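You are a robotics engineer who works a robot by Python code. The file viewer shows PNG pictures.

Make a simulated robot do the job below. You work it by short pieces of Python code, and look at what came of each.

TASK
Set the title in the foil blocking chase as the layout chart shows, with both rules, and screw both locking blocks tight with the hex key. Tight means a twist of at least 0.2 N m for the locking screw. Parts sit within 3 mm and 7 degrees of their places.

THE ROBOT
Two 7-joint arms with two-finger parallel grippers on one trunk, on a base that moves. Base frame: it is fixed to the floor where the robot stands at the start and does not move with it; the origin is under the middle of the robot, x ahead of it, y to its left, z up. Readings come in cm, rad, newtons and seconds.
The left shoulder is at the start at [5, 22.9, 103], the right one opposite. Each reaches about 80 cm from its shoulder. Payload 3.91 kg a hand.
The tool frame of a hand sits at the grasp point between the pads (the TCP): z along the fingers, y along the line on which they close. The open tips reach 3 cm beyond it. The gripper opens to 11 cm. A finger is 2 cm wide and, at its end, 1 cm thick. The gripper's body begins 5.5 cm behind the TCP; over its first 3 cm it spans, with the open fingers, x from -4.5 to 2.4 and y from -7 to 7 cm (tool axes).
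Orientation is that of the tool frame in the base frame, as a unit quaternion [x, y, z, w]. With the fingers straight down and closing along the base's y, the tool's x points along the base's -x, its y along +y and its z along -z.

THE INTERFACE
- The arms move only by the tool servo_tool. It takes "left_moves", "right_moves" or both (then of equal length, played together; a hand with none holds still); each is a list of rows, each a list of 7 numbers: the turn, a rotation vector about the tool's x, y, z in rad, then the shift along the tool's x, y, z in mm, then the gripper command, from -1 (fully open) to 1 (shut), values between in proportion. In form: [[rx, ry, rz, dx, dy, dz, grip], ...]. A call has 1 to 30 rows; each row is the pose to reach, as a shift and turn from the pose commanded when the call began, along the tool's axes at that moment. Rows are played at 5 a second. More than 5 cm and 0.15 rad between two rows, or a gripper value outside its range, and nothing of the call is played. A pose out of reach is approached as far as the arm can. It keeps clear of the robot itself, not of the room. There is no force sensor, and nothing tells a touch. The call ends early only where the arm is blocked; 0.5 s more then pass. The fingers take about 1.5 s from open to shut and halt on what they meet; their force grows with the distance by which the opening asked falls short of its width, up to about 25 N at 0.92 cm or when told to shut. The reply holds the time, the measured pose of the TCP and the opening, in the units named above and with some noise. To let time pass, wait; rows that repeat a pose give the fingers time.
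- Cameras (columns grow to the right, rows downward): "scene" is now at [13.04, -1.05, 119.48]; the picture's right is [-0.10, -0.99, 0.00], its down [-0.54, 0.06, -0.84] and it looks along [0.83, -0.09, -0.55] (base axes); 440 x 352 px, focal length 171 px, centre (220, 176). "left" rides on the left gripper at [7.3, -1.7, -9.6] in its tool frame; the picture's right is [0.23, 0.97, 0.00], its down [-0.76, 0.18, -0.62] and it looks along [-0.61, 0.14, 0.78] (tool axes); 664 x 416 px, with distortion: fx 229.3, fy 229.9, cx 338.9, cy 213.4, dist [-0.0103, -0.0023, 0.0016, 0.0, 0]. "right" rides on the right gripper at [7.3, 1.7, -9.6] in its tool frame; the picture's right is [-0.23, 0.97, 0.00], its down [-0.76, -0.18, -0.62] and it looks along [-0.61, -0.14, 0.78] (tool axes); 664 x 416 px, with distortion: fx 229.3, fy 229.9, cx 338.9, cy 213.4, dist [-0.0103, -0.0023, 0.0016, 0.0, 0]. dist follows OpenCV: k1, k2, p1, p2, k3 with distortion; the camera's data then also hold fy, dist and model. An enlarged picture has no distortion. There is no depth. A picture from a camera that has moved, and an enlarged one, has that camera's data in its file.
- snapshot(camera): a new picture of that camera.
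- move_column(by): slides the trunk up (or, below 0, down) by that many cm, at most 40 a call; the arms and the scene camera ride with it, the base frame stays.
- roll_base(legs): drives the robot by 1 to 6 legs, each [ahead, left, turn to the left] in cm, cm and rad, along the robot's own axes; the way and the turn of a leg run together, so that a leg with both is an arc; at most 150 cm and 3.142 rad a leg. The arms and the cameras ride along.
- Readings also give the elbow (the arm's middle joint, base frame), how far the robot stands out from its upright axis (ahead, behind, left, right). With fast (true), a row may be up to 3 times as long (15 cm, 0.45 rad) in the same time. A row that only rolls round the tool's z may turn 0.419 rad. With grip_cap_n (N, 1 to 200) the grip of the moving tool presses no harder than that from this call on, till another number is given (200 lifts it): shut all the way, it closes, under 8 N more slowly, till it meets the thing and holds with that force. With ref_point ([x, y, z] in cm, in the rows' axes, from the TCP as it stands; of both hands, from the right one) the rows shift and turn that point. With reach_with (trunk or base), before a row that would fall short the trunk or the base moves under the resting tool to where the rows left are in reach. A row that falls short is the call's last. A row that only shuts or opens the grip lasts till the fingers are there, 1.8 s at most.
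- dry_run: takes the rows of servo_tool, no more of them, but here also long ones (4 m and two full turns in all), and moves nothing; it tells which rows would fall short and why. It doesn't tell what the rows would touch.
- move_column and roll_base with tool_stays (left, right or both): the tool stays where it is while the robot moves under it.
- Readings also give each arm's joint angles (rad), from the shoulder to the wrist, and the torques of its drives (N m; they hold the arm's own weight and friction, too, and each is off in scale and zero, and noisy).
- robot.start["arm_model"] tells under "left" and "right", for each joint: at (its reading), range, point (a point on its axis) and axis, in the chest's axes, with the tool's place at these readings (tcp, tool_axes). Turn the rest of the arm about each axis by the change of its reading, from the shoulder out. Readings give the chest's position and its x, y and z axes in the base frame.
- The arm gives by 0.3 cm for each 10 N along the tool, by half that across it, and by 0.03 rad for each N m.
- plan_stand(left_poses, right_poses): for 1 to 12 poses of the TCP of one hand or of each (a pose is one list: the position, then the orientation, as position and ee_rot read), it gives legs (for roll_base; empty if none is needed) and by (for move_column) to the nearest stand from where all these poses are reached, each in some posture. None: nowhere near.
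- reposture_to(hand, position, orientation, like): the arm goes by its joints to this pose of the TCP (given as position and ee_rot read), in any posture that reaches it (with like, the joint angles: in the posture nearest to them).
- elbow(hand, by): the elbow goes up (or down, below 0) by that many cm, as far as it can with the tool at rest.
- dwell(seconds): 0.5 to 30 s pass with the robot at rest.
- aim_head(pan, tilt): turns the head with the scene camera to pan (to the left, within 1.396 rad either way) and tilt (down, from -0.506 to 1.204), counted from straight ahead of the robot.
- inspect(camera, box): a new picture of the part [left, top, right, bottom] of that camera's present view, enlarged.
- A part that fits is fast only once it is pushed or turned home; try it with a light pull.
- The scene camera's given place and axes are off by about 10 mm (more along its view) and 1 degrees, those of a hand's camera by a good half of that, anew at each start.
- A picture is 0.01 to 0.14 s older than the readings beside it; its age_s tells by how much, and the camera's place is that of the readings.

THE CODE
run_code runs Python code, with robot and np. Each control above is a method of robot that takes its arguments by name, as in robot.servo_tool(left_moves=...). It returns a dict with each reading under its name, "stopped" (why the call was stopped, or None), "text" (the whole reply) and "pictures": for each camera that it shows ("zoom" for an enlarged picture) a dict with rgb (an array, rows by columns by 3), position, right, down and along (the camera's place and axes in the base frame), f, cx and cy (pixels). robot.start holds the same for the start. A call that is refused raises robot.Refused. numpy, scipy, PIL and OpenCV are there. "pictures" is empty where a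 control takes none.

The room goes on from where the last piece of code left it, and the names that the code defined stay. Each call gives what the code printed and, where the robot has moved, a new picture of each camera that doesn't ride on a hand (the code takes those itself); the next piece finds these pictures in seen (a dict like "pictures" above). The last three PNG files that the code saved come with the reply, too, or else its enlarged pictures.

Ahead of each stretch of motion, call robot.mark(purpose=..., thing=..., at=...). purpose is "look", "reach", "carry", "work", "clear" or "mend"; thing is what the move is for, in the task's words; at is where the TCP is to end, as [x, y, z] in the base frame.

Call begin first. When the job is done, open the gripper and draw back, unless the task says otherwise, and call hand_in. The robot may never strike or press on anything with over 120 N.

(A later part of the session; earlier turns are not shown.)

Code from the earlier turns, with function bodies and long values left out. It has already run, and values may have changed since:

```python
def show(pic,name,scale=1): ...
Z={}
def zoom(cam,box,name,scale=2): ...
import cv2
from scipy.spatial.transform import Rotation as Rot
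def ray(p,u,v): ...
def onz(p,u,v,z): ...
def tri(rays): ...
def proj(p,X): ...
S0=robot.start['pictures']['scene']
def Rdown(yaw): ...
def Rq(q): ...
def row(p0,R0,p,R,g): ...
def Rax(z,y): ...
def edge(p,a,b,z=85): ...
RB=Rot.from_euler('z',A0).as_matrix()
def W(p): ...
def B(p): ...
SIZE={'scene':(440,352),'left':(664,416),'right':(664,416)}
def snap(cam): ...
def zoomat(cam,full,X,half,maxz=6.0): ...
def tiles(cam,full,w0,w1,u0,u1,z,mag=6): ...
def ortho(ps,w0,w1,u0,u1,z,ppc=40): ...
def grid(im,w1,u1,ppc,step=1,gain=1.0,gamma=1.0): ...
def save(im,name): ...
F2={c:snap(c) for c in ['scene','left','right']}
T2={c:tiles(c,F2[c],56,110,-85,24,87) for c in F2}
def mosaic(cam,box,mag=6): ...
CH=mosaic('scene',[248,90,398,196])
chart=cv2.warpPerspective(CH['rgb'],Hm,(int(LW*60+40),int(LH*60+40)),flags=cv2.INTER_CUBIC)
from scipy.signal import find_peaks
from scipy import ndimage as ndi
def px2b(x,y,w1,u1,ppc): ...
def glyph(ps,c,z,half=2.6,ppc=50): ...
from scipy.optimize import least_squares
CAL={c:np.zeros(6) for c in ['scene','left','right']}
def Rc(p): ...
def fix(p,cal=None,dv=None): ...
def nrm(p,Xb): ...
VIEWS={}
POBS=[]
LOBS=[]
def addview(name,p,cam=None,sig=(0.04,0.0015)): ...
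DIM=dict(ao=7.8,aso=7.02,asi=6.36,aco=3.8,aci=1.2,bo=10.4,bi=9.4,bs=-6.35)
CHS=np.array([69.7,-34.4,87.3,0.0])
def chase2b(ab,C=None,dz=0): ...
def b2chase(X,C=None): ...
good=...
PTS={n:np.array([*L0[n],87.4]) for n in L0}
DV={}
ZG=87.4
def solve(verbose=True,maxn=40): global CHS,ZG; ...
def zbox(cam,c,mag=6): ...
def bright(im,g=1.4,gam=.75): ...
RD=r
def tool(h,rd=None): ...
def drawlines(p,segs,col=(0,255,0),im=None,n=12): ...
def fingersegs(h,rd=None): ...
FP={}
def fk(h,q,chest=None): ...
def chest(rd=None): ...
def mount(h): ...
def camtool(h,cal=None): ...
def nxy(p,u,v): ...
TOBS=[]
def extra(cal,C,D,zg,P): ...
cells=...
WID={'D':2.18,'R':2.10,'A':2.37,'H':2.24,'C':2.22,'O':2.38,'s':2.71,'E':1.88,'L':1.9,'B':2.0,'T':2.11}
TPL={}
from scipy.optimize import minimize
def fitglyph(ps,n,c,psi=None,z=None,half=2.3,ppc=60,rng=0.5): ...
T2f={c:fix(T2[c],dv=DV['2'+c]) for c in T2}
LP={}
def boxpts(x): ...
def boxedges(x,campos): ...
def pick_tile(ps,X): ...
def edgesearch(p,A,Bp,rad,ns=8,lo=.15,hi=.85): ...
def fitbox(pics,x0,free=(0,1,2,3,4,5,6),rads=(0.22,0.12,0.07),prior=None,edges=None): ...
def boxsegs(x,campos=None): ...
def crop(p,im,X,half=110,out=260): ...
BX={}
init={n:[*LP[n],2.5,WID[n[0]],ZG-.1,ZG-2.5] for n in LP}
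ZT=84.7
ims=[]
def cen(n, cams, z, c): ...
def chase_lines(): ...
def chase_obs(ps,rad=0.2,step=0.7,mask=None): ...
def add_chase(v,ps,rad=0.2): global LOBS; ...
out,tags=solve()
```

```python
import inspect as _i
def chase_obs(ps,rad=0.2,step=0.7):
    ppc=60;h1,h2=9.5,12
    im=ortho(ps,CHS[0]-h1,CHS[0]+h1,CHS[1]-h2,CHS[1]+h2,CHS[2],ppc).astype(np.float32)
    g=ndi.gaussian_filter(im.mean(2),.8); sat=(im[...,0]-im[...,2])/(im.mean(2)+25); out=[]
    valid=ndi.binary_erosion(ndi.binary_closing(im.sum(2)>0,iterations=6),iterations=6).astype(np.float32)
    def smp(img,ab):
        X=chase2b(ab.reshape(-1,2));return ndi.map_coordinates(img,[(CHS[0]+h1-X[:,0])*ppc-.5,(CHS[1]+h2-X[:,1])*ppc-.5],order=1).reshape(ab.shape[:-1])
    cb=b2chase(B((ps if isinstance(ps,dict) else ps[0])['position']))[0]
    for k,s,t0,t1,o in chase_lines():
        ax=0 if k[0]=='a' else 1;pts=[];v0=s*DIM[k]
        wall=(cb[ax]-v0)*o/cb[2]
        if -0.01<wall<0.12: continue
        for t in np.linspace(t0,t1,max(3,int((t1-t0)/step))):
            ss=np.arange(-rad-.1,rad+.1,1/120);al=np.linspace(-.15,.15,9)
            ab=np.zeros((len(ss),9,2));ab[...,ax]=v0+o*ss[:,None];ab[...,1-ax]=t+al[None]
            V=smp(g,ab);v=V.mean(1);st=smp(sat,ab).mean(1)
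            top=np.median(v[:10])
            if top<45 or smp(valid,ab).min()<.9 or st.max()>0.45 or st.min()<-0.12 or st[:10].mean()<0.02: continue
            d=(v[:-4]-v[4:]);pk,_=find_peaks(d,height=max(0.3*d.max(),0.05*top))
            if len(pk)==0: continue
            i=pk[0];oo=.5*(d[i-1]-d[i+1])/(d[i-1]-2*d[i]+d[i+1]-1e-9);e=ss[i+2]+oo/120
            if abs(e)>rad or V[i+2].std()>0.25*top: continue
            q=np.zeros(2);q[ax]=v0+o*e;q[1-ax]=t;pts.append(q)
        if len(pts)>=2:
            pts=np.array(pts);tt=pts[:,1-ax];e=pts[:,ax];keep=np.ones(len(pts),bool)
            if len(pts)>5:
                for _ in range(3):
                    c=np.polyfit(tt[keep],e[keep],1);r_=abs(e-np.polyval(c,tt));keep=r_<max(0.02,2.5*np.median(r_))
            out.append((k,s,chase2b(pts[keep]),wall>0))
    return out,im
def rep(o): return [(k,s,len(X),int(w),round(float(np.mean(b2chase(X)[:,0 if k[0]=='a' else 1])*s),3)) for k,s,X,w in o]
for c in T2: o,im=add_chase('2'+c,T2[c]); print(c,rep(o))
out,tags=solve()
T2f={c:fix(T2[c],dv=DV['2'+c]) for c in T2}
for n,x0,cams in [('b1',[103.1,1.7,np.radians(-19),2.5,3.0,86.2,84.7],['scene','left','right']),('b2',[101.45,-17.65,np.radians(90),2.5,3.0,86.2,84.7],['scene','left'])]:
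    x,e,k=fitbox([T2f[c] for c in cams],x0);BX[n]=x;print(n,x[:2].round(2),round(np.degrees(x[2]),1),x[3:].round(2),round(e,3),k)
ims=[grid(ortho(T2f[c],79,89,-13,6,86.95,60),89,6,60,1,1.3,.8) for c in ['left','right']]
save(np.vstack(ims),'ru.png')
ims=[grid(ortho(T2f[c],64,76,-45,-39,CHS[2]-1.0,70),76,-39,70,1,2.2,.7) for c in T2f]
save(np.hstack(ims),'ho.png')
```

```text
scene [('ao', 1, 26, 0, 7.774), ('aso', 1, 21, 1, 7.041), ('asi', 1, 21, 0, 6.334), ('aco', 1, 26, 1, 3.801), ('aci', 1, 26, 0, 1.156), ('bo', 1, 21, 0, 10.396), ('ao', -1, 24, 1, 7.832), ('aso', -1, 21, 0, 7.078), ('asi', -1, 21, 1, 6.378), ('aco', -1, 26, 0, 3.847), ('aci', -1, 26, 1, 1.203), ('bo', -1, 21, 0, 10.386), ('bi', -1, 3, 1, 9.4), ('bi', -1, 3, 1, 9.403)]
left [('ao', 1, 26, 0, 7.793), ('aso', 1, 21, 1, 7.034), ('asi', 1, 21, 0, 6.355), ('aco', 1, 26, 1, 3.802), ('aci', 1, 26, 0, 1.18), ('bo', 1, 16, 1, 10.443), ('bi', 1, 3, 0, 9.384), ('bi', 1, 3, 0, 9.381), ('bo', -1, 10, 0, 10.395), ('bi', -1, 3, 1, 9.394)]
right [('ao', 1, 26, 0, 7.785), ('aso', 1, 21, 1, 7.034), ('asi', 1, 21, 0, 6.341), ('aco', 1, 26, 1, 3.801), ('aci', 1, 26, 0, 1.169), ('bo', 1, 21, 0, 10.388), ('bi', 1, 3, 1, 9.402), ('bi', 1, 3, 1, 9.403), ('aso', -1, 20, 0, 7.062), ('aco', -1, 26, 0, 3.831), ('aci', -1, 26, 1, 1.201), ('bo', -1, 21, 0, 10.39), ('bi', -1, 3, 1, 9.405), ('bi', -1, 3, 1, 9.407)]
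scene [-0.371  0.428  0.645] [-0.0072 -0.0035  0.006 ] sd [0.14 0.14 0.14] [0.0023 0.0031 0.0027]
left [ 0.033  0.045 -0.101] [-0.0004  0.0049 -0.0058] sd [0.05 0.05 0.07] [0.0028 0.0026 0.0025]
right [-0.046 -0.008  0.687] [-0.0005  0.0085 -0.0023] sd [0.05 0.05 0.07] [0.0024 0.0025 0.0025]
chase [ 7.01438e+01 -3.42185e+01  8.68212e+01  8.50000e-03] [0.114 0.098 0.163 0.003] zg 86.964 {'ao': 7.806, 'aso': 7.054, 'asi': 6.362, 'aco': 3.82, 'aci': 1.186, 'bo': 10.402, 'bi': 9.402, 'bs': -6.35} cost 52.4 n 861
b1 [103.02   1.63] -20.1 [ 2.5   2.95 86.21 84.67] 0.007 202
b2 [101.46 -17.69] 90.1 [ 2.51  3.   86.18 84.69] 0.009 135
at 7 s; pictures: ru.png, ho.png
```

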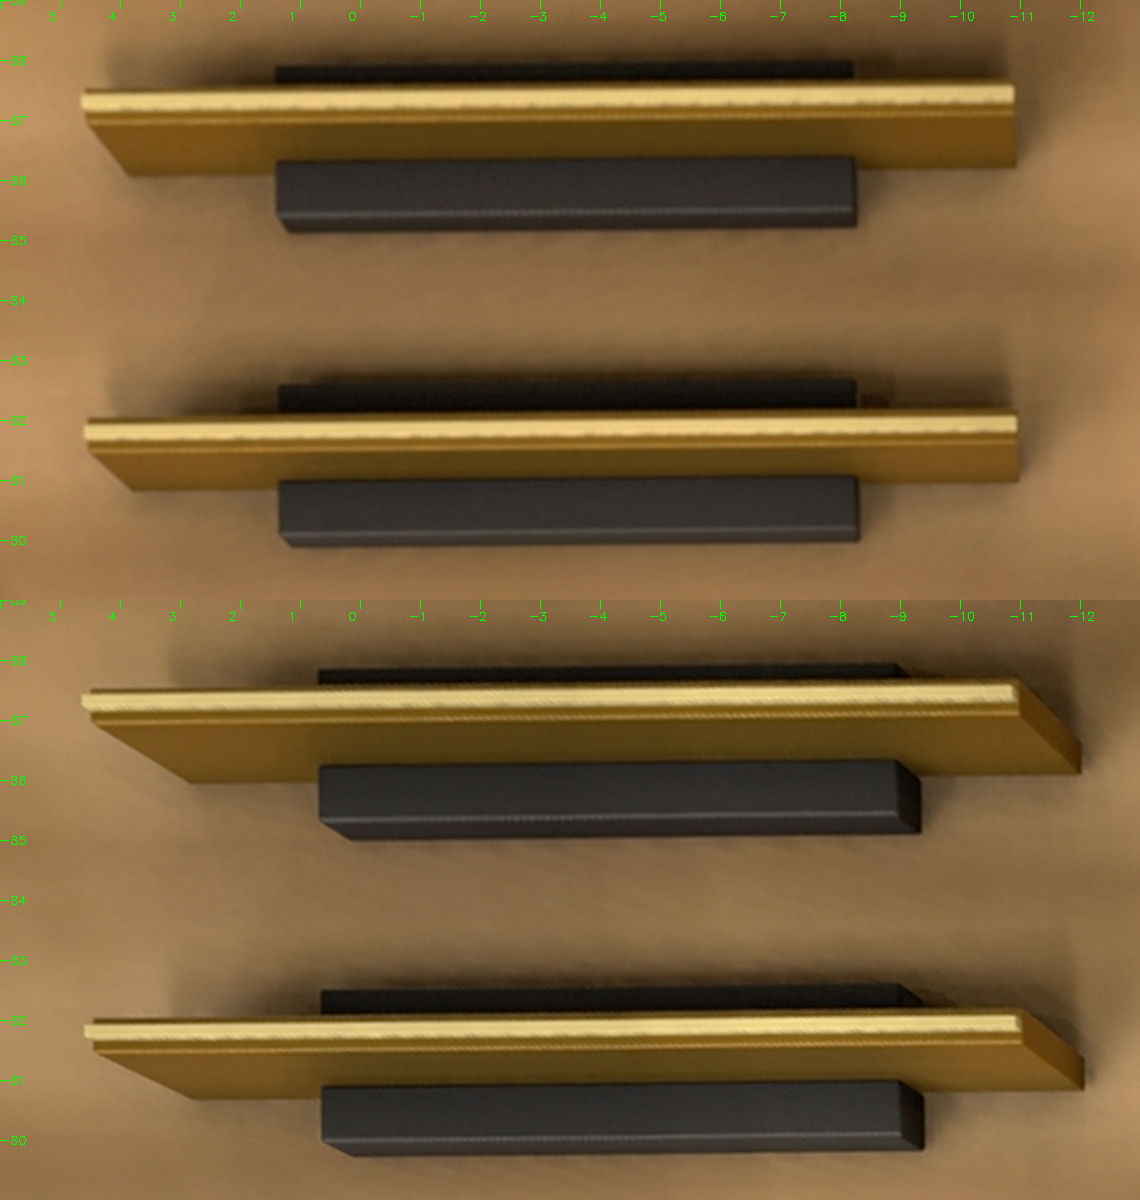

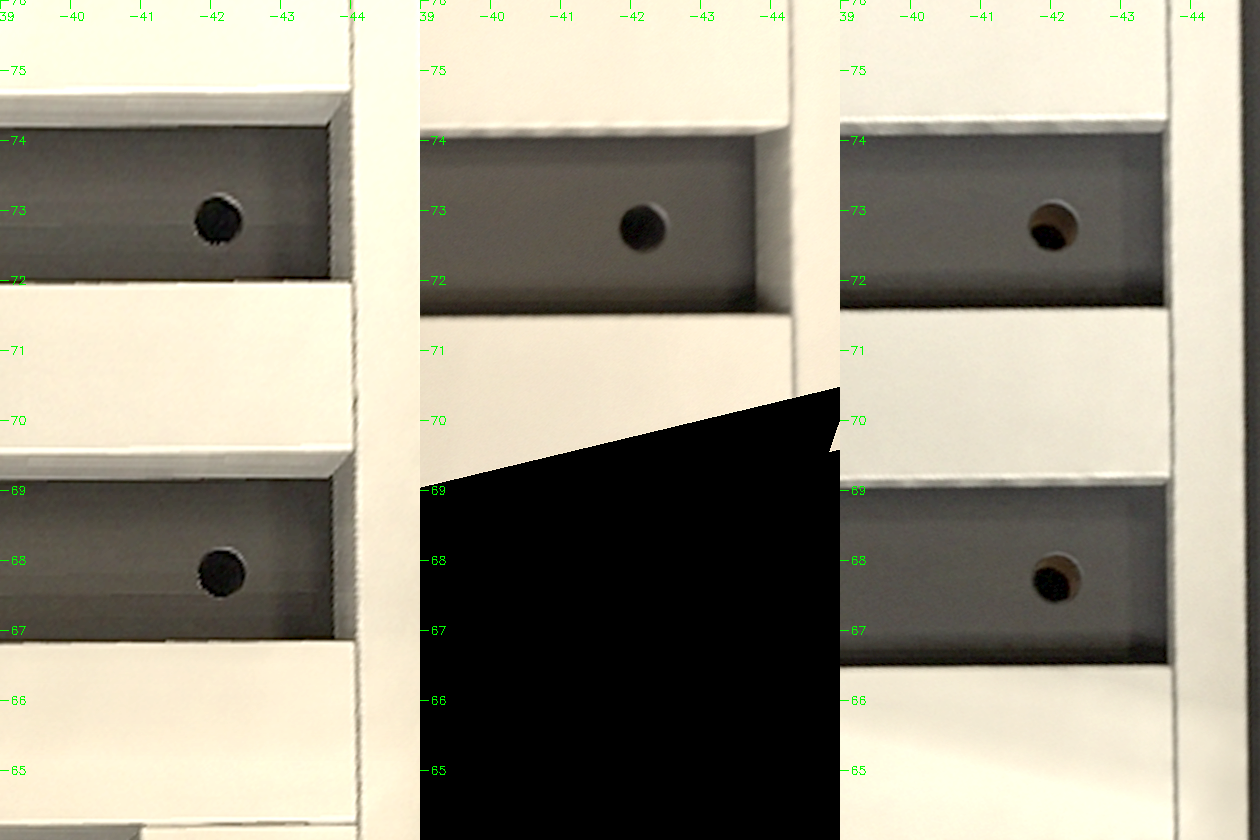

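```python
F2f={c:fix(F2[c],dv=DV['2'+c]) for c in F2}
CH['cam']='scene';CHf=fix(CH,dv=DV['2scene'])
S0['cam']='scene';S0f=fix(S0)
def T_(*a): X,e=tri(list(a));return B(X).round(2),e
print('TL',T_(ray(CHf,51/1.4,47/1.4),ray(F2f['right'],575/1.5,400/1.5)),'(edge point in right cam, ignore)')
print('BL',T_(ray(CHf,30/1.4,862/1.4),ray(F2f['right'],549/1.5,239/1.5),ray(F2f['left'],293/1.5,183/1.5)))
print('BR',T_(ray(CHf,1087/1.4,846/1.4),ray(F2f['right'],318/1.5,290/1.5)))
print('TL',T_(ray(CHf,51/1.4,47/1.4),ray(S0f,741/3,243/3)))
print('TR',T_(ray(CHf,1232/1.4,33/1.4),ray(S0f,967/3,238/3)))
print('foot',B(onz(F2f['scene'],734/3,477/3,84.9)))
g=mosaic('scene',[0,0,170,110],4);show(g,'g.png',1.5)
l=mosaic('left',[60,100,260,290],3);show(l,'l.png',1.3)
```

```text
TL (array([ 94.37, -35.36, 113.02]), [1.16, 1.16]) (edge point in right cam, ignore)
BL (array([ 87.04, -35.77,  85.49]), [0.13, 0.17, 0.05])
BR (array([ 87.83, -78.22,  85.01]), [0.04, 0.04])
TL (array([102.05, -35.69, 111.31]), [0.05, 0.05])
TR (array([103.69, -78.89, 110.95]), [0.06, 0.06])
foot [106.54484174 -35.78966979  84.9       ]
at 7 s; pictures: g.png, l.png
```

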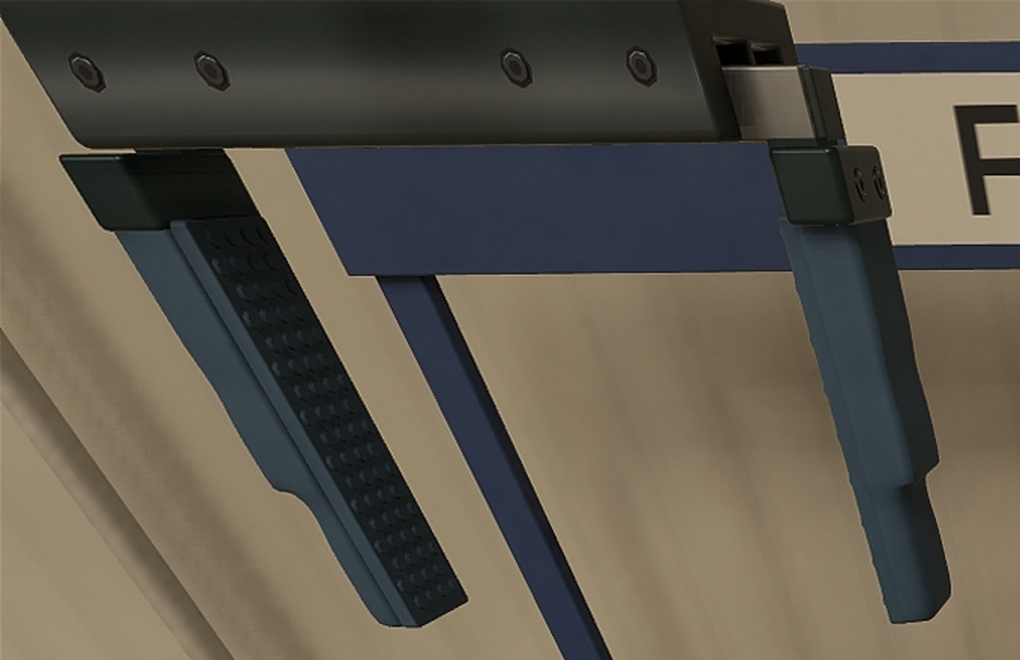

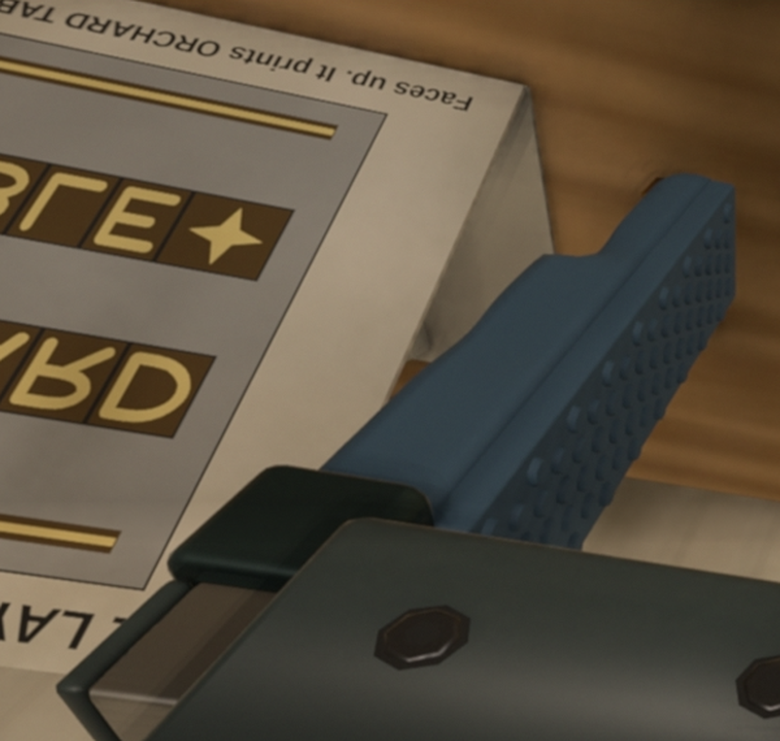

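```python
from scipy.spatial.transform import Slerp
# templates for the spare letters (used only as landmarks)
for n,c in [('F','left'),('G','left'),('P','right')]:
    cc=PTS[n][:2];h_=181/120;im=ortho(T2f[c],cc[0]-h_,cc[0]+h_,cc[1]-h_,cc[1]+h_,ZG,60).astype(np.float32)
    s=ndi.gaussian_filter(im[...,1]-.62*im[...,0],1);lo,hi=np.percentile(s,30),np.percentile(s,95)
    TPL[n]=np.clip(((s-lo)/(hi-lo)-.45)*2.5,0,1).astype(np.float32);WID[n]=2.4;LP[n]=np.array([*cc,0.])
POBS.clear()
def add_glyph(v,ps,n,sig=0.012,minq=0.9,rng=0.25,name=None):
    pf=fix(ps,dv=DV.get(v));p0=pf if isinstance(pf,dict) else pf[0]
    x,q=fitglyph(pf,n,LP[n][:2],psi=LP[n][2],rng=rng)
    if q>=minq:
        X=np.array([*x[:2],ZG]);d=np.linalg.norm(W(X)-p0['position']);name=name or n
        POBS[:]=[o for o in POBS if not(o[0]==v and o[1]==name)]
        POBS.append((v,name,nrm(p0,X)[0],sig/d+(0.0004 if p0['cam']=='scene' else 0.0002)))
        PTS.setdefault(name,X)
    return x,q
good['left']+=' T A';good['scene']+=' T'
for c in T2:
    for n in set(good[c].split()): add_glyph('2'+c,T2[c],n,minq=0.85)
for v,p,ns in [('0left',Z['zl'],['A','H','T']),('0right',Z['zr'],['A','H','G'])]:
    for n in ns: add_glyph(v,p,n,sig=0.03,minq=0.85)
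_chase_obs=chase_obs
def chase_obs(ps,rad=0.2,step=0.7):
    o,im=_chase_obs(ps,rad,step);out=[]
    for k,s,X,wall in o:
        if not wall:
            od=s*(1 if k in('ao','asi','aci','bo') else -1);ab=b2chase(X)[:,:2];ab[:,0 if k[0]=='a' else 1]+=od*0.024;X=chase2b(ab)
        out.append((k,s,X,wall))
    return out,im
for c in T2: add_chase('2'+c,T2[c])
out,tags=solve()
for n in LP: LP[n][:2]=PTS[n][:2]
def Rb(phi): return Rdown(phi)
def meas(h,rd=None):
    p,R=tool(h,rd);return B(p),RB.T@R
CMD={h:list(meas(h)) for h in('left','right')};GR={'left':-1.,'right':-1.}
def gw(wd): return float(np.clip(1-wd/5.5,-1,1))
def yawof(R): return np.arctan2(-R[0,1],R[1,1])
def plan(h,wps,smooth=0.55):
    """wps: (position, rotation, grip, speed cm/row[, rad/row]); returns poses, one per row"""
    P=[CMD[h][0]];Rs=[CMD[h][1]];G=[GR[h]];T=[0.]
    for wp in wps:
        p,R,g,v=wp[:4];om=wp[4] if len(wp)>4 else 0.135
        p=P[-1] if p is None else np.array(p,float);R=Rs[-1] if R is None else R;g=G[-1] if g is None else g
        dt=max(np.linalg.norm(p-P[-1])/v,Rot.from_matrix(Rs[-1].T@R).magnitude()/om,1e-3)
        P.append(p);Rs.append(R);G.append(g);T.append(T[-1]+dt)
    T=np.array(T);pad=2*smooth;N=int(np.ceil(T[-1]+2*pad-.3));N=max(N,1)
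    tt=np.arange(-pad*3,T[-1]+pad*3,0.02);tc=np.clip(tt,0,T[-1])
    Pp=np.stack([np.interp(tc,T,np.array(P)[:,k]) for k in range(3)],1);Q=Slerp(T,Rot.from_matrix(Rs))(tc).as_quat()
    for i in range(1,len(Q)):
        if Q[i]@Q[i-1]<0: Q[i]=-Q[i]
    if smooth>0: Pp=ndi.gaussian_filter1d(Pp,smooth/.02,axis=0,mode='nearest');Q=ndi.gaussian_filter1d(Q,smooth/.02,axis=0,mode='nearest')
    out=[]
    for t in np.linspace(-pad,T[-1]+pad,N+1)[1:-1]:
        i=np.searchsorted(tt,t);out.append((Pp[i],Rot.from_quat(Q[i]).as_matrix(),float(np.interp(t,T,G))))
    out.append((P[-1],Rs[-1],G[-1]));return out
def rows_of(h,poses):
    p0,R0=CMD[h];return [[float(v) for v in row(p0,R0,p,R,g)] for p,R,g in poses]
LOG=[]
def status(h):
    p,R=meas(h);cp,cR=CMD[h]
    return '%s t=%.1f meas %s yaw %.1f | meas-cmd %s rot %s | open %.2f | q %s'%(h,RD['clock'],p.round(2),np.degrees(yawof(R)),(p-cp).round(2),Rot.from_matrix(R@cR.T).as_rotvec().round(3),RD[h+'_gripper_width'],np.round(RD[h+'_joint angles'],2))
def play(moves,quiet=False,**kw):
    """moves: {hand: poses}"""
    global RD
    n=max(len(v) for v in moves.values());moves={h:v+[v[-1]]*(n-len(v)) for h,v in moves.items()}
    k=int(np.ceil(n/30));cuts=[min(30*i,n) for i in range(k+1)]
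    for a,b in zip(cuts[:-1],cuts[1:]):
        r=robot.servo_tool(**{h+'_moves':rows_of(h,v[a:b]) for h,v in moves.items()},**kw);RD=r
        for h,v in moves.items(): CMD[h]=[v[b-1][0],v[b-1][1]];GR[h]=v[b-1][2]
        LOG.append(({h:(CMD[h][0].copy(),CMD[h][1].copy()) for h in CMD},{k_:v_ for k_,v_ in r.items() if k_ not in('pictures','text')}))
        if r['stopped']:
            print('STOPPED:',r['stopped']);print(r['text']);raise RuntimeError('stopped')
        odd=[l for l in r['text'].split('\n') if 'short' in l or 'block' in l]
        if odd: print(odd)
    if not quiet:
        for h in moves: print(status(h))
    return r
def go(h,wps,smooth=0.55,**kw): return play({h:plan(h,wps,smooth)},**kw)
def dry(h,wps):
    po=plan(h,wps);po=po[::-1][::int(np.ceil(len(po)/30))][::-1]
    return robot.dry_run(**{h+'_moves':rows_of(h,po)})['text']
def mark(purpose,thing,p): robot.mark(purpose=purpose,thing=thing,at=[round(float(v),1) for v in W(p)])
TIP=1.15
def grasp_pose(n,side=1,x=None):
    x=LP[n] if x is None else x;phi=x[2]+side*np.pi/2;R=Rb(phi);off=max(0,1.32-WID[n[0]]/2)
    right=np.array([np.sin(x[2]),-np.cos(x[2]),0])
    return np.array([x[0],x[1],ZT+TIP+3.0])+off*right,R
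p,R=grasp_pose('D');print(p,np.degrees(yawof(R)),CMD['left'][0])
wps=[(p+[0,0,12],R,gw(4.2),4.2),(p+[0,0,3.5],R,gw(4.2),3)]
print(len(plan('left',wps)),dry('left',wps))
print(dry('left',wps+[(p,R,None,2),(p+[0,0,6],R,None,3),([72.6,-26,94],Rb(np.pi/2),None,4.5),([72.6,-26,90.2],None,None,3),([67.6,-42,90.2],None,None,4),([63.4,-32.7,90.2],None,None,4)]))
```

```text
scene [-0.353  0.404  0.646] [-0.0071 -0.0039  0.006 ] sd [0.13 0.13 0.13] [0.0022 0.0028 0.0026]
left [ 0.042  0.036 -0.107] [-0.0011  0.0045 -0.0061] sd [0.05 0.05 0.07] [0.0024 0.0024 0.0023]
right [-0.056 -0.009  0.691] [-0.0005  0.0091 -0.0021] sd [0.04 0.04 0.06] [0.0022 0.0023 0.0024]
chase [ 7.01681e+01 -3.42169e+01  8.68532e+01  8.70000e-03] [0.107 0.093 0.159 0.003] zg 87.002 {'ao': 7.815, 'aso': 7.039, 'asi': 6.371, 'aco': 3.806, 'aci': 1.197, 'bo': 10.419, 'bi': 9.393, 'bs': -6.35} cost 53.5 n 866
[76.0322495  11.43812924 88.85      ] 54.83203289751015 [ 74.02478319  -9.853186   122.09      ]
12 every row is in reach
every row is in reach
at 7 s; pictures: scene
```

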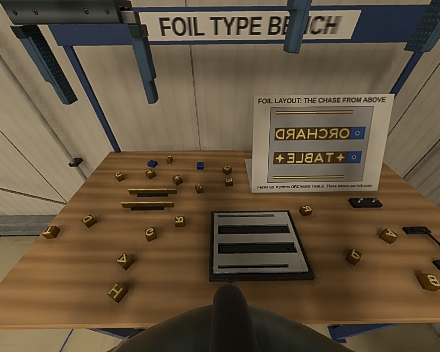

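```python
mark('reach','letter D',p)
go('left',wps)
def look(h,pts,half=2.2):
    """full picture and enlarged ones round bench points"""
    full=snap(h);ff=fix(full);out=[];Wd,H=SIZE[h]
    for X in pts:
        uv=proj(ff,W(X))[0]
        if 10<uv[0]<Wd-10 and 10<uv[1]<H-10 and (W(X)-ff['position'])@ff['along']>0: out.append(zoomat(h,ff,W(X),half))
        else: out.append(None)
    return full,out
names=['D','T','C','s1','s2','F','L','G','R','A']
full,zs=look('left',[[*LP[n][:2],ZG-.7] for n in names],1.9)
show(full,'h.png',1.5);print([z is not None for z in zs])
z=fix(zs[0]);x=[*LP['D'],2.5,2.15,ZG-.2,ZG-2.3]
save(drawlines(z,boxsegs(x,z['position'])),'z.png')
```

```text
left t=10.0 meas [76.11 11.42 92.62] yaw 55.0 | meas-cmd [ 0.08 -0.02  0.27] rot [-0.001  0.002  0.003] | open 4.20 | q [ 1.9   1.31 -2.01  1.92 -1.53  1.43 -1.59]
[True, True, True, False, False, False, False, False, False, False]
at 10 s; pictures: scene, h.png, z.png
```

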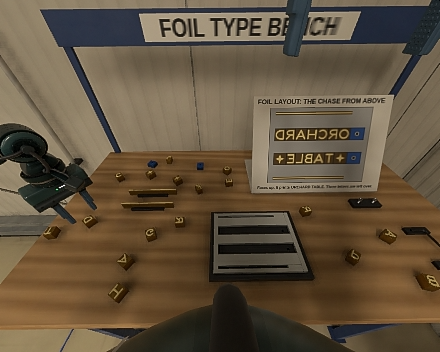

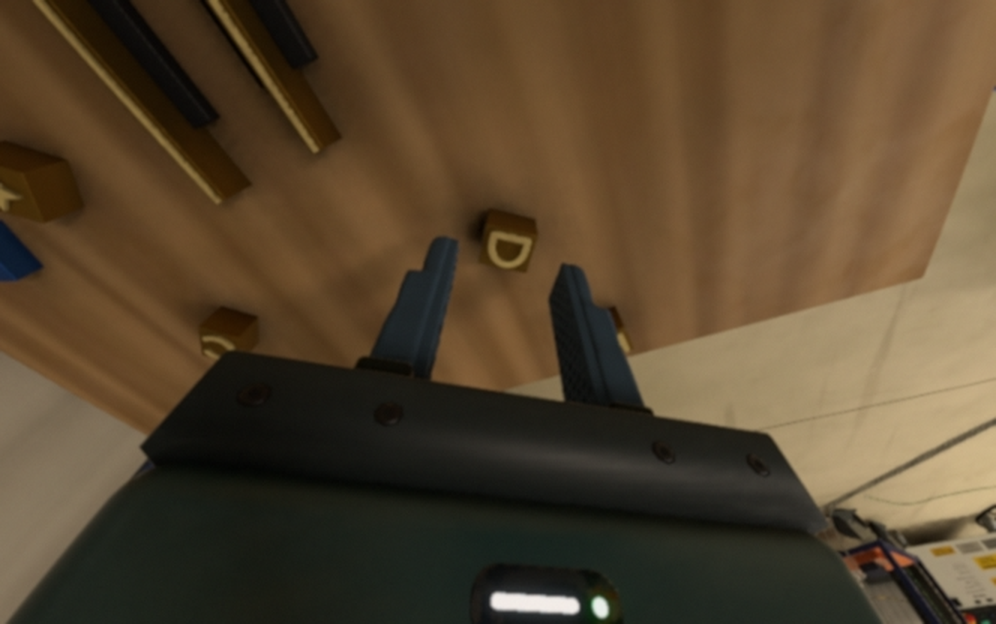

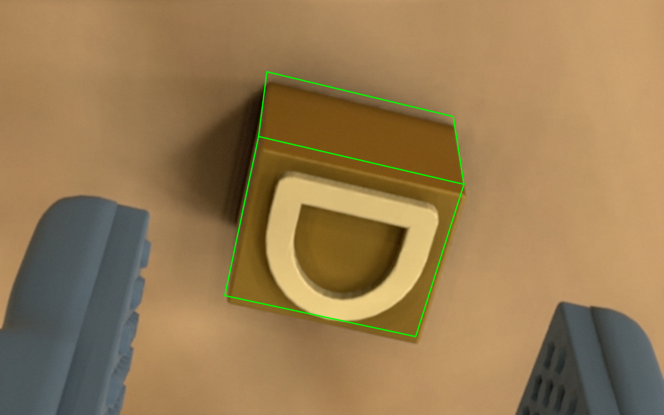

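```python
def picat(p,h,tp):
    if isinstance(p,list): return [picat(q,h,tp) for q in p]
    t,R=camtool(h);q=dict(p);q['position']=W(tp[0]+tp[1]@t);q['right'],q['down'],q['along']=(RB@tp[1]@R).T;return q
def toolfrom(p,h):
    """tool pose (bench) that goes with a corrected picture"""
    t,R=camtool(h);Rt=RB.T@Rc(p)@R.T;return B(p['position'])-Rt@t,Rt
def avgpose(h,p):
    a=toolfrom(fix(p),h);b=meas(h);return (a[0]+b[0])/2,Rot.from_matrix([a[1],b[1]]).mean().as_matrix()
addview('pD',full,sig=(0.1,0.002));print(add_glyph('pD',zs[0],'D'))
a=toolfrom(fix(full),'left');print(a[0].round(2),Rot.from_matrix(a[1]@CMD['left'][1].T).as_rotvec().round(4))
print('fk',B(fk('left',RD['left_joint angles'],chest())[0]).round(2),CMD['left'][0].round(2))
tp=avgpose('left',full);z=picat(zs[0],'left',tp)
x,q=fitglyph(z,'D',LP['D'][:2],psi=LP['D'][2]);print(x,q)
xb,e,k=fitbox([z],[*x,2.5,2.15,ZG-.2,ZG-2.3],free=(0,1,2,3,4,6),rads=(0.1,0.05));print(xb.round(3),e,k)
p_,R_=tp
segs=[(W(p_+R_@np.array(a)),W(p_+R_@np.array(b))) for s in(-1,1) for a,b in[((1,s*2.1,3),(-1,s*2.1,3)),((1,s*2.1,3),(1,s*2.1,0)),((-1,s*2.1,3),(-1,s*2.1,0)),((1,s*2.1,3),(1,s*3.1,3))]]
zf=zbox('left',proj(z if False else picat(full,'left',tp),W(p_+R_@[0,0,2]))[0],5);zf=picat(zf,'left',tp)
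im=drawlines(zf,segs+boxsegs(xb,zf['position']));save(cv2.resize(im,None,fx=1.8,fy=1.8,interpolation=cv2.INTER_CUBIC),'z.png')
```

```text
(array([76.15997696, 11.73595214, -0.61465831]), np.float64(0.9821451306343079))
[76.13 11.45 92.41] [-0.0041  0.0012  0.0032]
fk [75.97 11.41 92.46] [76.03 11.44 92.35]
[76.17277041 11.78002852 -0.61383729] 0.9833055734634399
[76.213 11.779 -0.611  2.543  2.141 86.802 84.672] 0.004588405431940095 52
at 10 s; pictures: z.png
```

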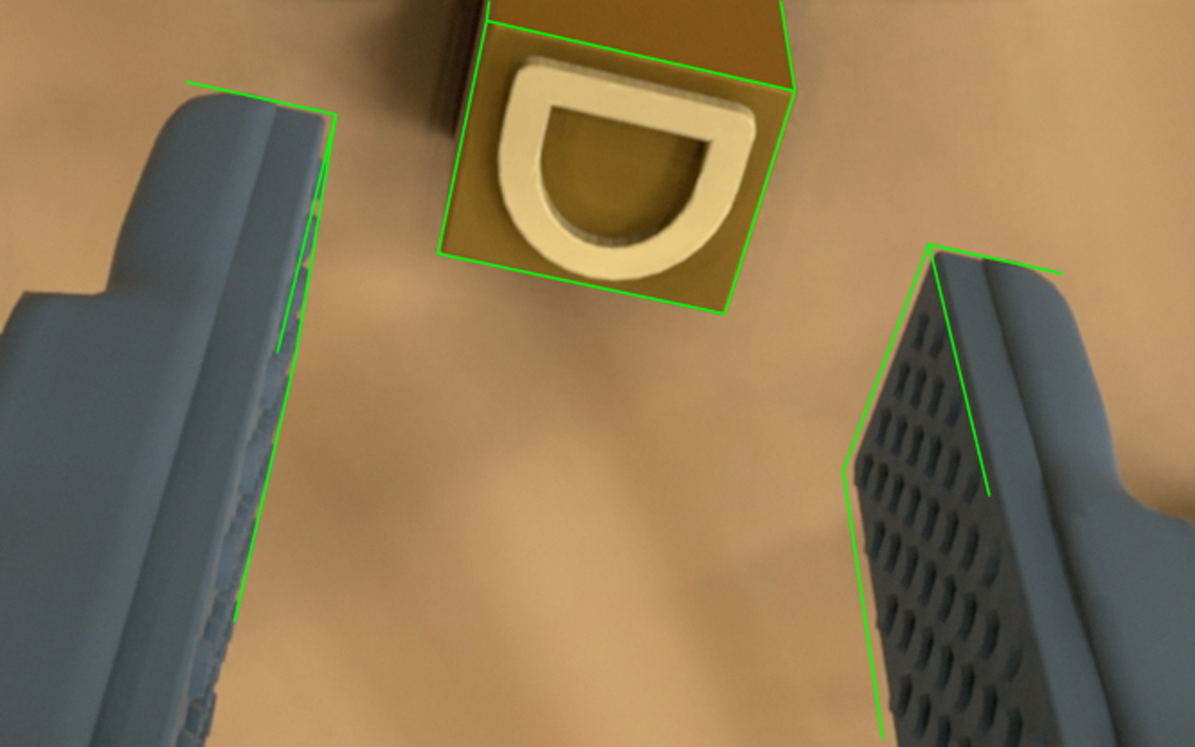

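```python
TOBS[:]=[(h,X*np.array([1,5.565/5.5,1]),xy,s) for h,X,xy,s in TOBS]
TOBS+= [('left',np.array([1,-2.165,3.]),nxy(zf,326/1.8,114/1.8),0.003),('left',np.array([1,2.165,3.]),nxy(zf,936/1.8,251/1.8),0.003),('left',np.array([-1,2.165,3.]),nxy(zf,853/1.8,470/1.8),0.003)]
out,tags=solve();print(out[-1].round(1))
for n in LP: LP[n][:2]=PTS[n][:2]
ZT=ZG-2.3
def locate(h,n,z,x0=None,lb=None):
    """letter in the frame in which the hand is where it was told to be"""
    zz=picat(z,h,CMD[h]);x0=LP[n] if x0 is None else x0
    x,q=fitglyph(zz,n,x0[:2],psi=x0[2],rng=0.375)
    if n=='O': x[2]=x0[2]
    xb,e,k=fitbox([zz],[*x,2.5,WID[n[0]]-.04,ZG-.2,ZG-2.3],free=(0,1,2,3,4,6),rads=(0.1,0.05))
    print(n,'glyph',(x[:2]-x0[:2]).round(2),round(np.degrees(x[2]-x0[2]),1),'q',round(q,2),'box',(xb[:2]-x0[:2]).round(2),round(np.degrees(xb[2]-x0[2]),1),xb[3:].round(3),round(e,3),k)
    return x,xb,zz
x,xb,zz=locate('left','D',zs[0])
WID['D']=2.13
p,R=grasp_pose('D',1,xb[:3])
go('left',[(p+[0,0,1.5],R,None,2),(p,R,None,1.2)])
play({'left':[(p,R,1.0)]})
zg_=zbox('left',(338,190),6);save(bright(zg_['rgb']),'z.png')
```

```text
scene [-0.367  0.35   0.511] [-0.0071 -0.0037  0.0062] sd [0.13 0.13 0.13] [0.0022 0.0026 0.0025]
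left [ 0.042  0.05  -0.251] [-0.0012  0.0044 -0.006 ] sd [0.04 0.04 0.06] [0.0024 0.0023 0.0022]
right [-0.055  0.013  0.537] [-0.0006  0.0089 -0.0019] sd [0.04 0.04 0.06] [0.0022 0.0021 0.0023]
chase [ 7.01014e+01 -3.42064e+01  8.69863e+01  8.40000e-03] [0.098 0.083 0.154 0.002] zg 87.136 {'ao': 7.815, 'aso': 7.039, 'asi': 6.372, 'aco': 3.806, 'aci': 1.197, 'bo': 10.418, 'bi': 9.393, 'bs': -6.35} cost 53.3 n 880
[-0.1  0.4  0.1 -0.3  0.4  0.1 -0.1  0.6 -0.4 -0.3  0.5  0.3 -0.2 -0.2
 -0.1 -0.   0.6  0.2 -0.2 -0.6 -0.6  0.2]
D glyph [-0.08  0.  ] -0.3 q 0.98 box [-0.02 -0.  ] -0.2 [ 2.546  2.119 86.936 84.846] 0.004 56
left t=11.4 meas [75.9  11.5  89.18] yaw 54.6 | meas-cmd [-0.04  0.08  0.19] rot [-0.003  0.001 -0.   ] | open 4.20 | q [ 1.83  1.3  -2.03  1.91 -1.58  1.34 -1.59]
left t=12.2 meas [75.9  11.51 89.18] yaw 54.6 | meas-cmd [-0.04  0.09  0.19] rot [-0.003  0.001 -0.   ] | open 2.48 | q [ 1.83  1.3  -2.03  1.91 -1.58  1.34 -1.59]
at 12 s; pictures: scene, z.png
```

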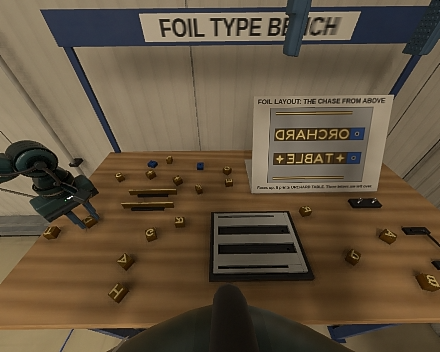

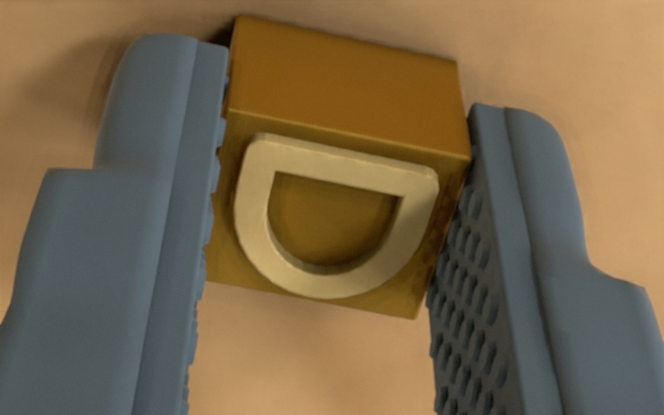

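```python
def inhand(h,z,lb,side=1,off=None,hb=2.1,la=2.5,tip=TIP,free=(0,1,2,4,5,6),pr=True):
    """box of the held part with the TCP at the origin and the hand in its setting turn"""
    tp=(np.zeros(3),Rb(side*np.pi/2));zz=picat(z,h,tp);off=max(0,1.32-lb/2) if off is None else off
    x0=[0,off,0,la,lb,-3-tip+hb,-3-tip]
    x,e,k=fitbox([zz],x0,free=free,rads=(0.12,0.06,0.04))
    if pr: print('in hand',x.round(3),round(e,3),k)
    return x,zz
xi,zz=inhand('left',zg_,2.13)
xi2,zz=inhand('left',zg_,2.13,free=(0,1,2,3,4,6))
save(cv2.resize(drawlines(zz,boxsegs(xi,zz['position'])),None,fx=1.5,fy=1.5),'z.png')
```

```text
in hand [ 0.037  0.067  0.009  2.5    2.038 -1.792 -3.952] 0.005 56
in hand [ 1.000e-03  2.330e-01  7.000e-03  2.559e+00  2.084e+00 -2.050e+00
 -4.258e+00] 0.005 55
at 12 s; pictures: z.png
```

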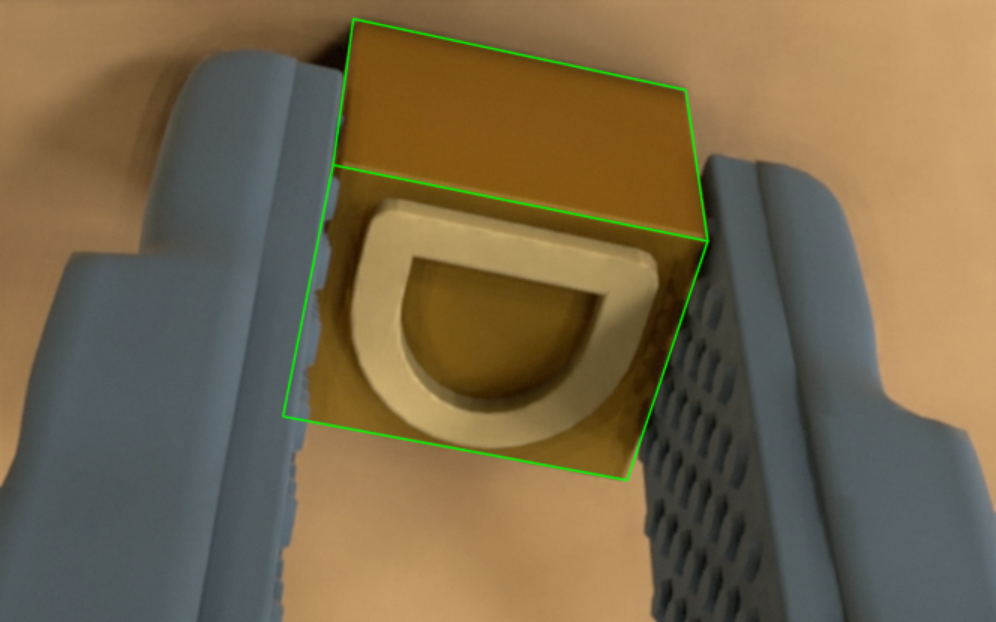

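```python
DEPTH=0.8
def chp(a,b,dz): return chase2b([[a,b]],dz=dz)[0]
def Rset(side=1): return Rb(CHS[3]+side*np.pi/2)
def carry(h,target,R,zc=95.5,v=4.3,**kw):
    p0,R0=CMD[h];d=target[:2]-p0[:2];Ld=np.linalg.norm(d);e=d/Ld;k=min(2.5,Ld/4)
    wps=[(p0+[0,0,min(2.8,zc-p0[2])],None,None,2.0),([*(p0[:2]+e*k),zc],None,None,3.5),([*(target[:2]-e*k),zc],R,None,v),([*target[:2],max(zc-1.5,target[2])],R,None,3),(target,R,None,2)]
    return go(h,wps,**kw)
ROWA={1:2.5,2:-2.5}
edge_b={1:9.4,2:9.4}   # free edge of each line (chase coordinate)
tgt=chp(2.5,edge_b[1]-0.4-2.13/2-0.24,0.5+TIP+3)
mark('carry','letter D',tgt-[0,-0.4,1.3])
carry('left',tgt,Rset())
def chase_pics(h,mag=3):
    full=snap(h);ff=fix(full);Wd,H=SIZE[h]
    g=chase2b(np.array([[a,b] for a in np.linspace(-8,8,20) for b in np.linspace(-10.6,10.6,20)]));uv=proj(ff,W(g))
    ok=(uv[:,0]>0)&(uv[:,0]<Wd)&(uv[:,1]>0)&(uv[:,1]<270);uv=uv[ok]
    tw,th=int(Wd/mag)+1,int(H/mag)+1;lo=uv.min(0)-4;hi=uv.max(0)+4;out=[]
    nx=max(1,int(np.ceil((hi[0]-lo[0]-10)/(tw-10))));ny=max(1,int(np.ceil((hi[1]-lo[1]-10)/(th-10))))
    for l in np.linspace(lo[0],max(lo[0],hi[0]-tw),nx):
        for t in np.linspace(lo[1],max(lo[1],hi[1]-th),ny):
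            l_=int(np.clip(l,0,Wd-tw));t_=int(np.clip(t,0,H-th))
            p=robot.inspect(camera=h,box=[l_,t_,l_+tw,t_+th])['pictures']['zoom'];p['cam']=h;out.append(p)
    return full,out
full,cp=chase_pics('left');print(len(cp));show(full,'h.png',1.5)
addview('cD',full,sig=(0.1,0.002));o,im=add_chase('cD',cp,0.25);print(rep(o))
def drawobs(o,im):
    im=bright(im.astype(np.uint8)).copy()
    for k,s,X,w_ in o:
        for x in X: cv2.circle(im,(int((CHS[1]+12-x[1])*60),int((CHS[0]+9.5-x[0])*60)),3,(255,0,0) if w_ else (0,160,0),-1)
    return cv2.resize(im,None,fx=.7,fy=.7,interpolation=cv2.INTER_AREA)
save(drawobs(o,im),'o.png')
```

```text
left t=15.7 meas [ 72.65 -26.43  91.58] yaw 90.5 | meas-cmd [ 0.12  0.06 -0.06] rot [-0.003  0.    -0.   ] | open 2.46 | q [ 1.82  0.23 -1.9   1.86 -1.41  1.24  0.  ]
4
[('ao', 1, 13, 0, 7.851), ('aso', 1, 12, 1, 7.073), ('asi', 1, 13, 0, 6.414), ('aco', 1, 9, 0, 3.802), ('aci', 1, 11, 1, 1.177), ('bo', 1, 10, 0, 10.552), ('bi', 1, 2, 1, 9.556), ('ao', -1, 18, 0, 7.807), ('aso', -1, 15, 1, 7.084), ('asi', -1, 17, 0, 6.372), ('aco', -1, 16, 1, 3.869), ('aci', -1, 14, 0, 1.196)]
at 16 s; pictures: scene, h.png, o.png
```

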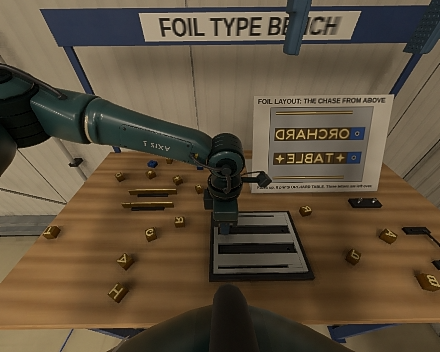

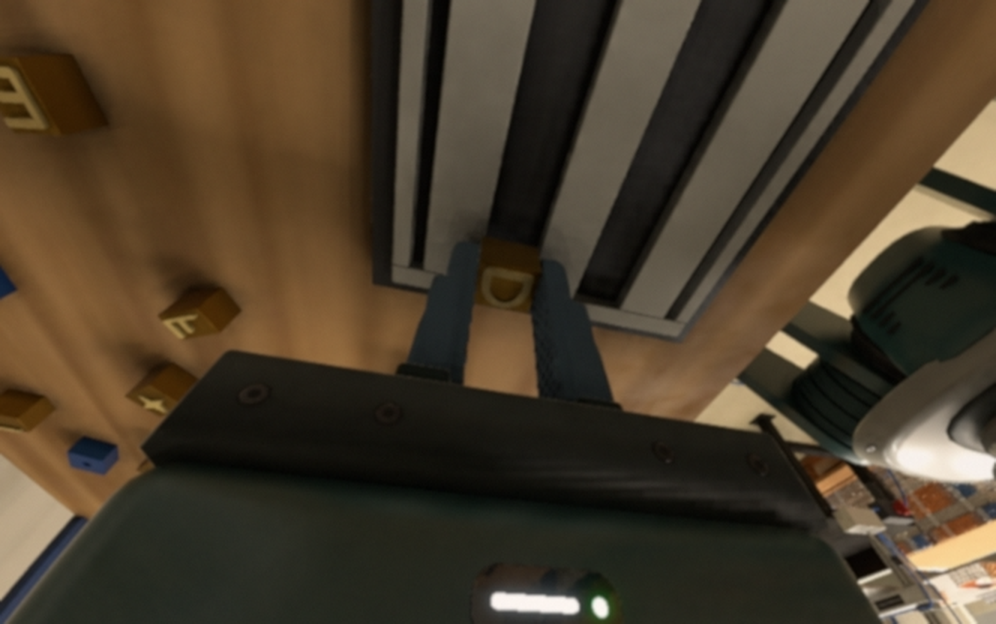

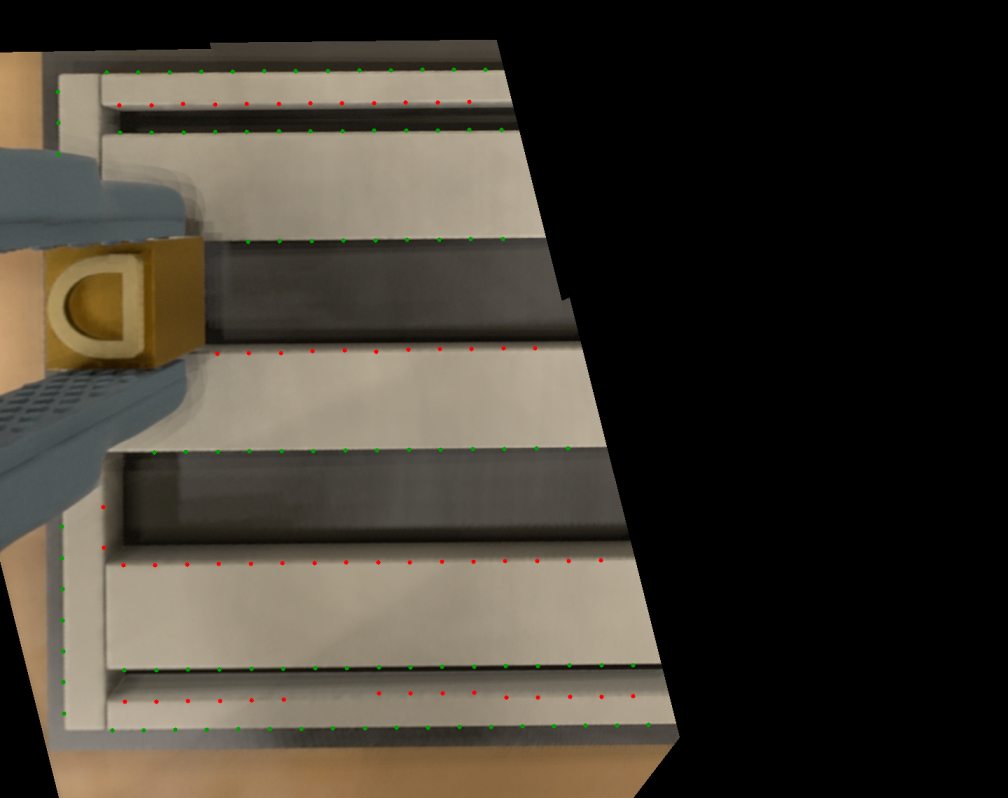

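```python
def chase_obs(ps,rad=0.2,step=0.7):
    o,im=_chase_obs(ps,rad,step);out=[];cb=b2chase(B((ps if isinstance(ps,dict) else ps[0])['position']))[0]
    for k,s,X,wall in o:
        if not wall:
            ax=0 if k[0]=='a' else 1;od=s*(1 if k in('ao','asi','aci','bo') else -1);ab=b2chase(X)[:,:2];m=abs(cb[ax]-s*DIM[k])/cb[2]
            ab[:,ax]+=od*(0.005+0.06*(1+m-np.hypot(1,m)));X=chase2b(ab)
        out.append((k,s,X,wall))
    return out,im
def chase_lobs(v,pf,rad):
    o,im=chase_obs(pf,rad);p0=pf if isinstance(pf,dict) else pf[0];dist=p0['position'][2]-CHS[2]
    L=[(v,k,s,nrm(p0,X),((0.04 if wall else 0.008)/dist+0.0002)*np.sqrt(max(1,len(X)/3)),'auto') for k,s,X,wall in o]
    return L,o,im
def add_chase(v,ps,rad=0.2):
    L,o,im=chase_lobs(v,fix(ps,dv=DV.get(v)),rad);LOBS[:]=[l for l in LOBS if l[0]!=v]+L;return o,im
for c in T2: add_chase('2'+c,T2[c])
add_chase('cD',cp,0.25)
for n in ['E','F']:
    z=zoomat('left',fix(full),W([*LP[n][:2],ZG-.5]),1.9);print(n,add_glyph('cD',z,n,sig=0.03,minq=.88,rng=.375))
out,tags=solve();add_chase('cD',cp,0.12);out,tags=solve()
print([(t[2:],round(float(np.mean(o)),1)) for o,t in zip(out,tags) if t[0]=='l' and t[1]=='cD'],DV['cD'].round(4))
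tv=toolfrom(fix(full,dv=DV['cD']),'left')
print('vision-cmd',(tv[0]-CMD['left'][0]).round(3),Rot.from_matrix(tv[1]@CMD['left'][1].T).as_rotvec().round(4),'chase',b2chase(tv[0]).round(3))
zh=zbox('left',(338,180),5);xi,zz=inhand('left',zh,2.13,free=(0,1,2,3,4,6))
```

```text
E (array([ 91.63341874, -28.39803025,  -1.44879285]), np.float64(0.7737223505973816))
F (array([ 8.89494876e+01, -1.81112363e+01,  1.92076821e-03]), np.float64(0.8729881644248962))
scene [-0.398  0.355  0.516] [-0.0069 -0.004   0.0061] sd [0.13 0.12 0.13] [0.0022 0.0026 0.0024]
left [ 0.02   0.063 -0.252] [-0.0003  0.0058 -0.0052] sd [0.03 0.03 0.06] [0.0018 0.0019 0.0019]
right [-0.055  0.015  0.543] [-0.0004  0.0092 -0.0019] sd [0.04 0.04 0.06] [0.0021 0.0021 0.0022]
chase [ 7.00886e+01 -3.41595e+01  8.70365e+01  8.50000e-03] [0.073 0.066 0.105 0.002] zg 87.165 {'ao': 7.805, 'aso': 7.04, 'asi': 6.368, 'aco': 3.806, 'aci': 1.193, 'bo': 10.397, 'bi': 9.375, 'bs': -6.35} cost 27.7 n 1025
scene [-0.398  0.355  0.516] [-0.0069 -0.004   0.0061] sd [0.13 0.12 0.13] [0.0022 0.0026 0.0024]
left [ 0.02   0.063 -0.252] [-0.0003  0.0058 -0.0052] sd [0.03 0.03 0.06] [0.0018 0.0019 0.0019]
right [-0.055  0.015  0.543] [-0.0004  0.0092 -0.0019] sd [0.04 0.04 0.06] [0.0021 0.0021 0.0022]
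chase [ 7.00884e+01 -3.41594e+01  8.70373e+01  8.50000e-03] [0.073 0.066 0.105 0.002] zg 87.166 {'ao': 7.805, 'aso': 7.04, 'asi': 6.368, 'aco': 3.806, 'aci': 1.193, 'bo': 10.397, 'bi': 9.375, 'bs': -6.35} cost 27.6 n 1025
[(('ao', 1), 0.0), (('aso', 1), -0.0), (('asi', 1), 0.2), (('aco', 1), -0.2), (('aci', 1), -0.3), (('bo', 1), -0.0), (('bi', 1), 0.5), (('ao', -1), 0.1), (('aso', -1), -0.3), (('asi', -1), 0.1), (('aco', -1), -0.5), (('aci', -1), 0.0)] [-0.0159 -0.0483 -0.0243 -0.0012  0.0006 -0.0003]
vision-cmd [ 0.164  0.015 -0.099] [-0.0018  0.0027  0.0003] chase [[2.677 7.662 4.5  ]]
in hand [-1.000e-02  2.500e-01  4.000e-03  2.527e+00  2.126e+00 -2.050e+00
 -4.253e+00] 0.002 52
at 16 s; pictures: 163_zoom.png, 164_zoom.png, 165_zoom.png
```

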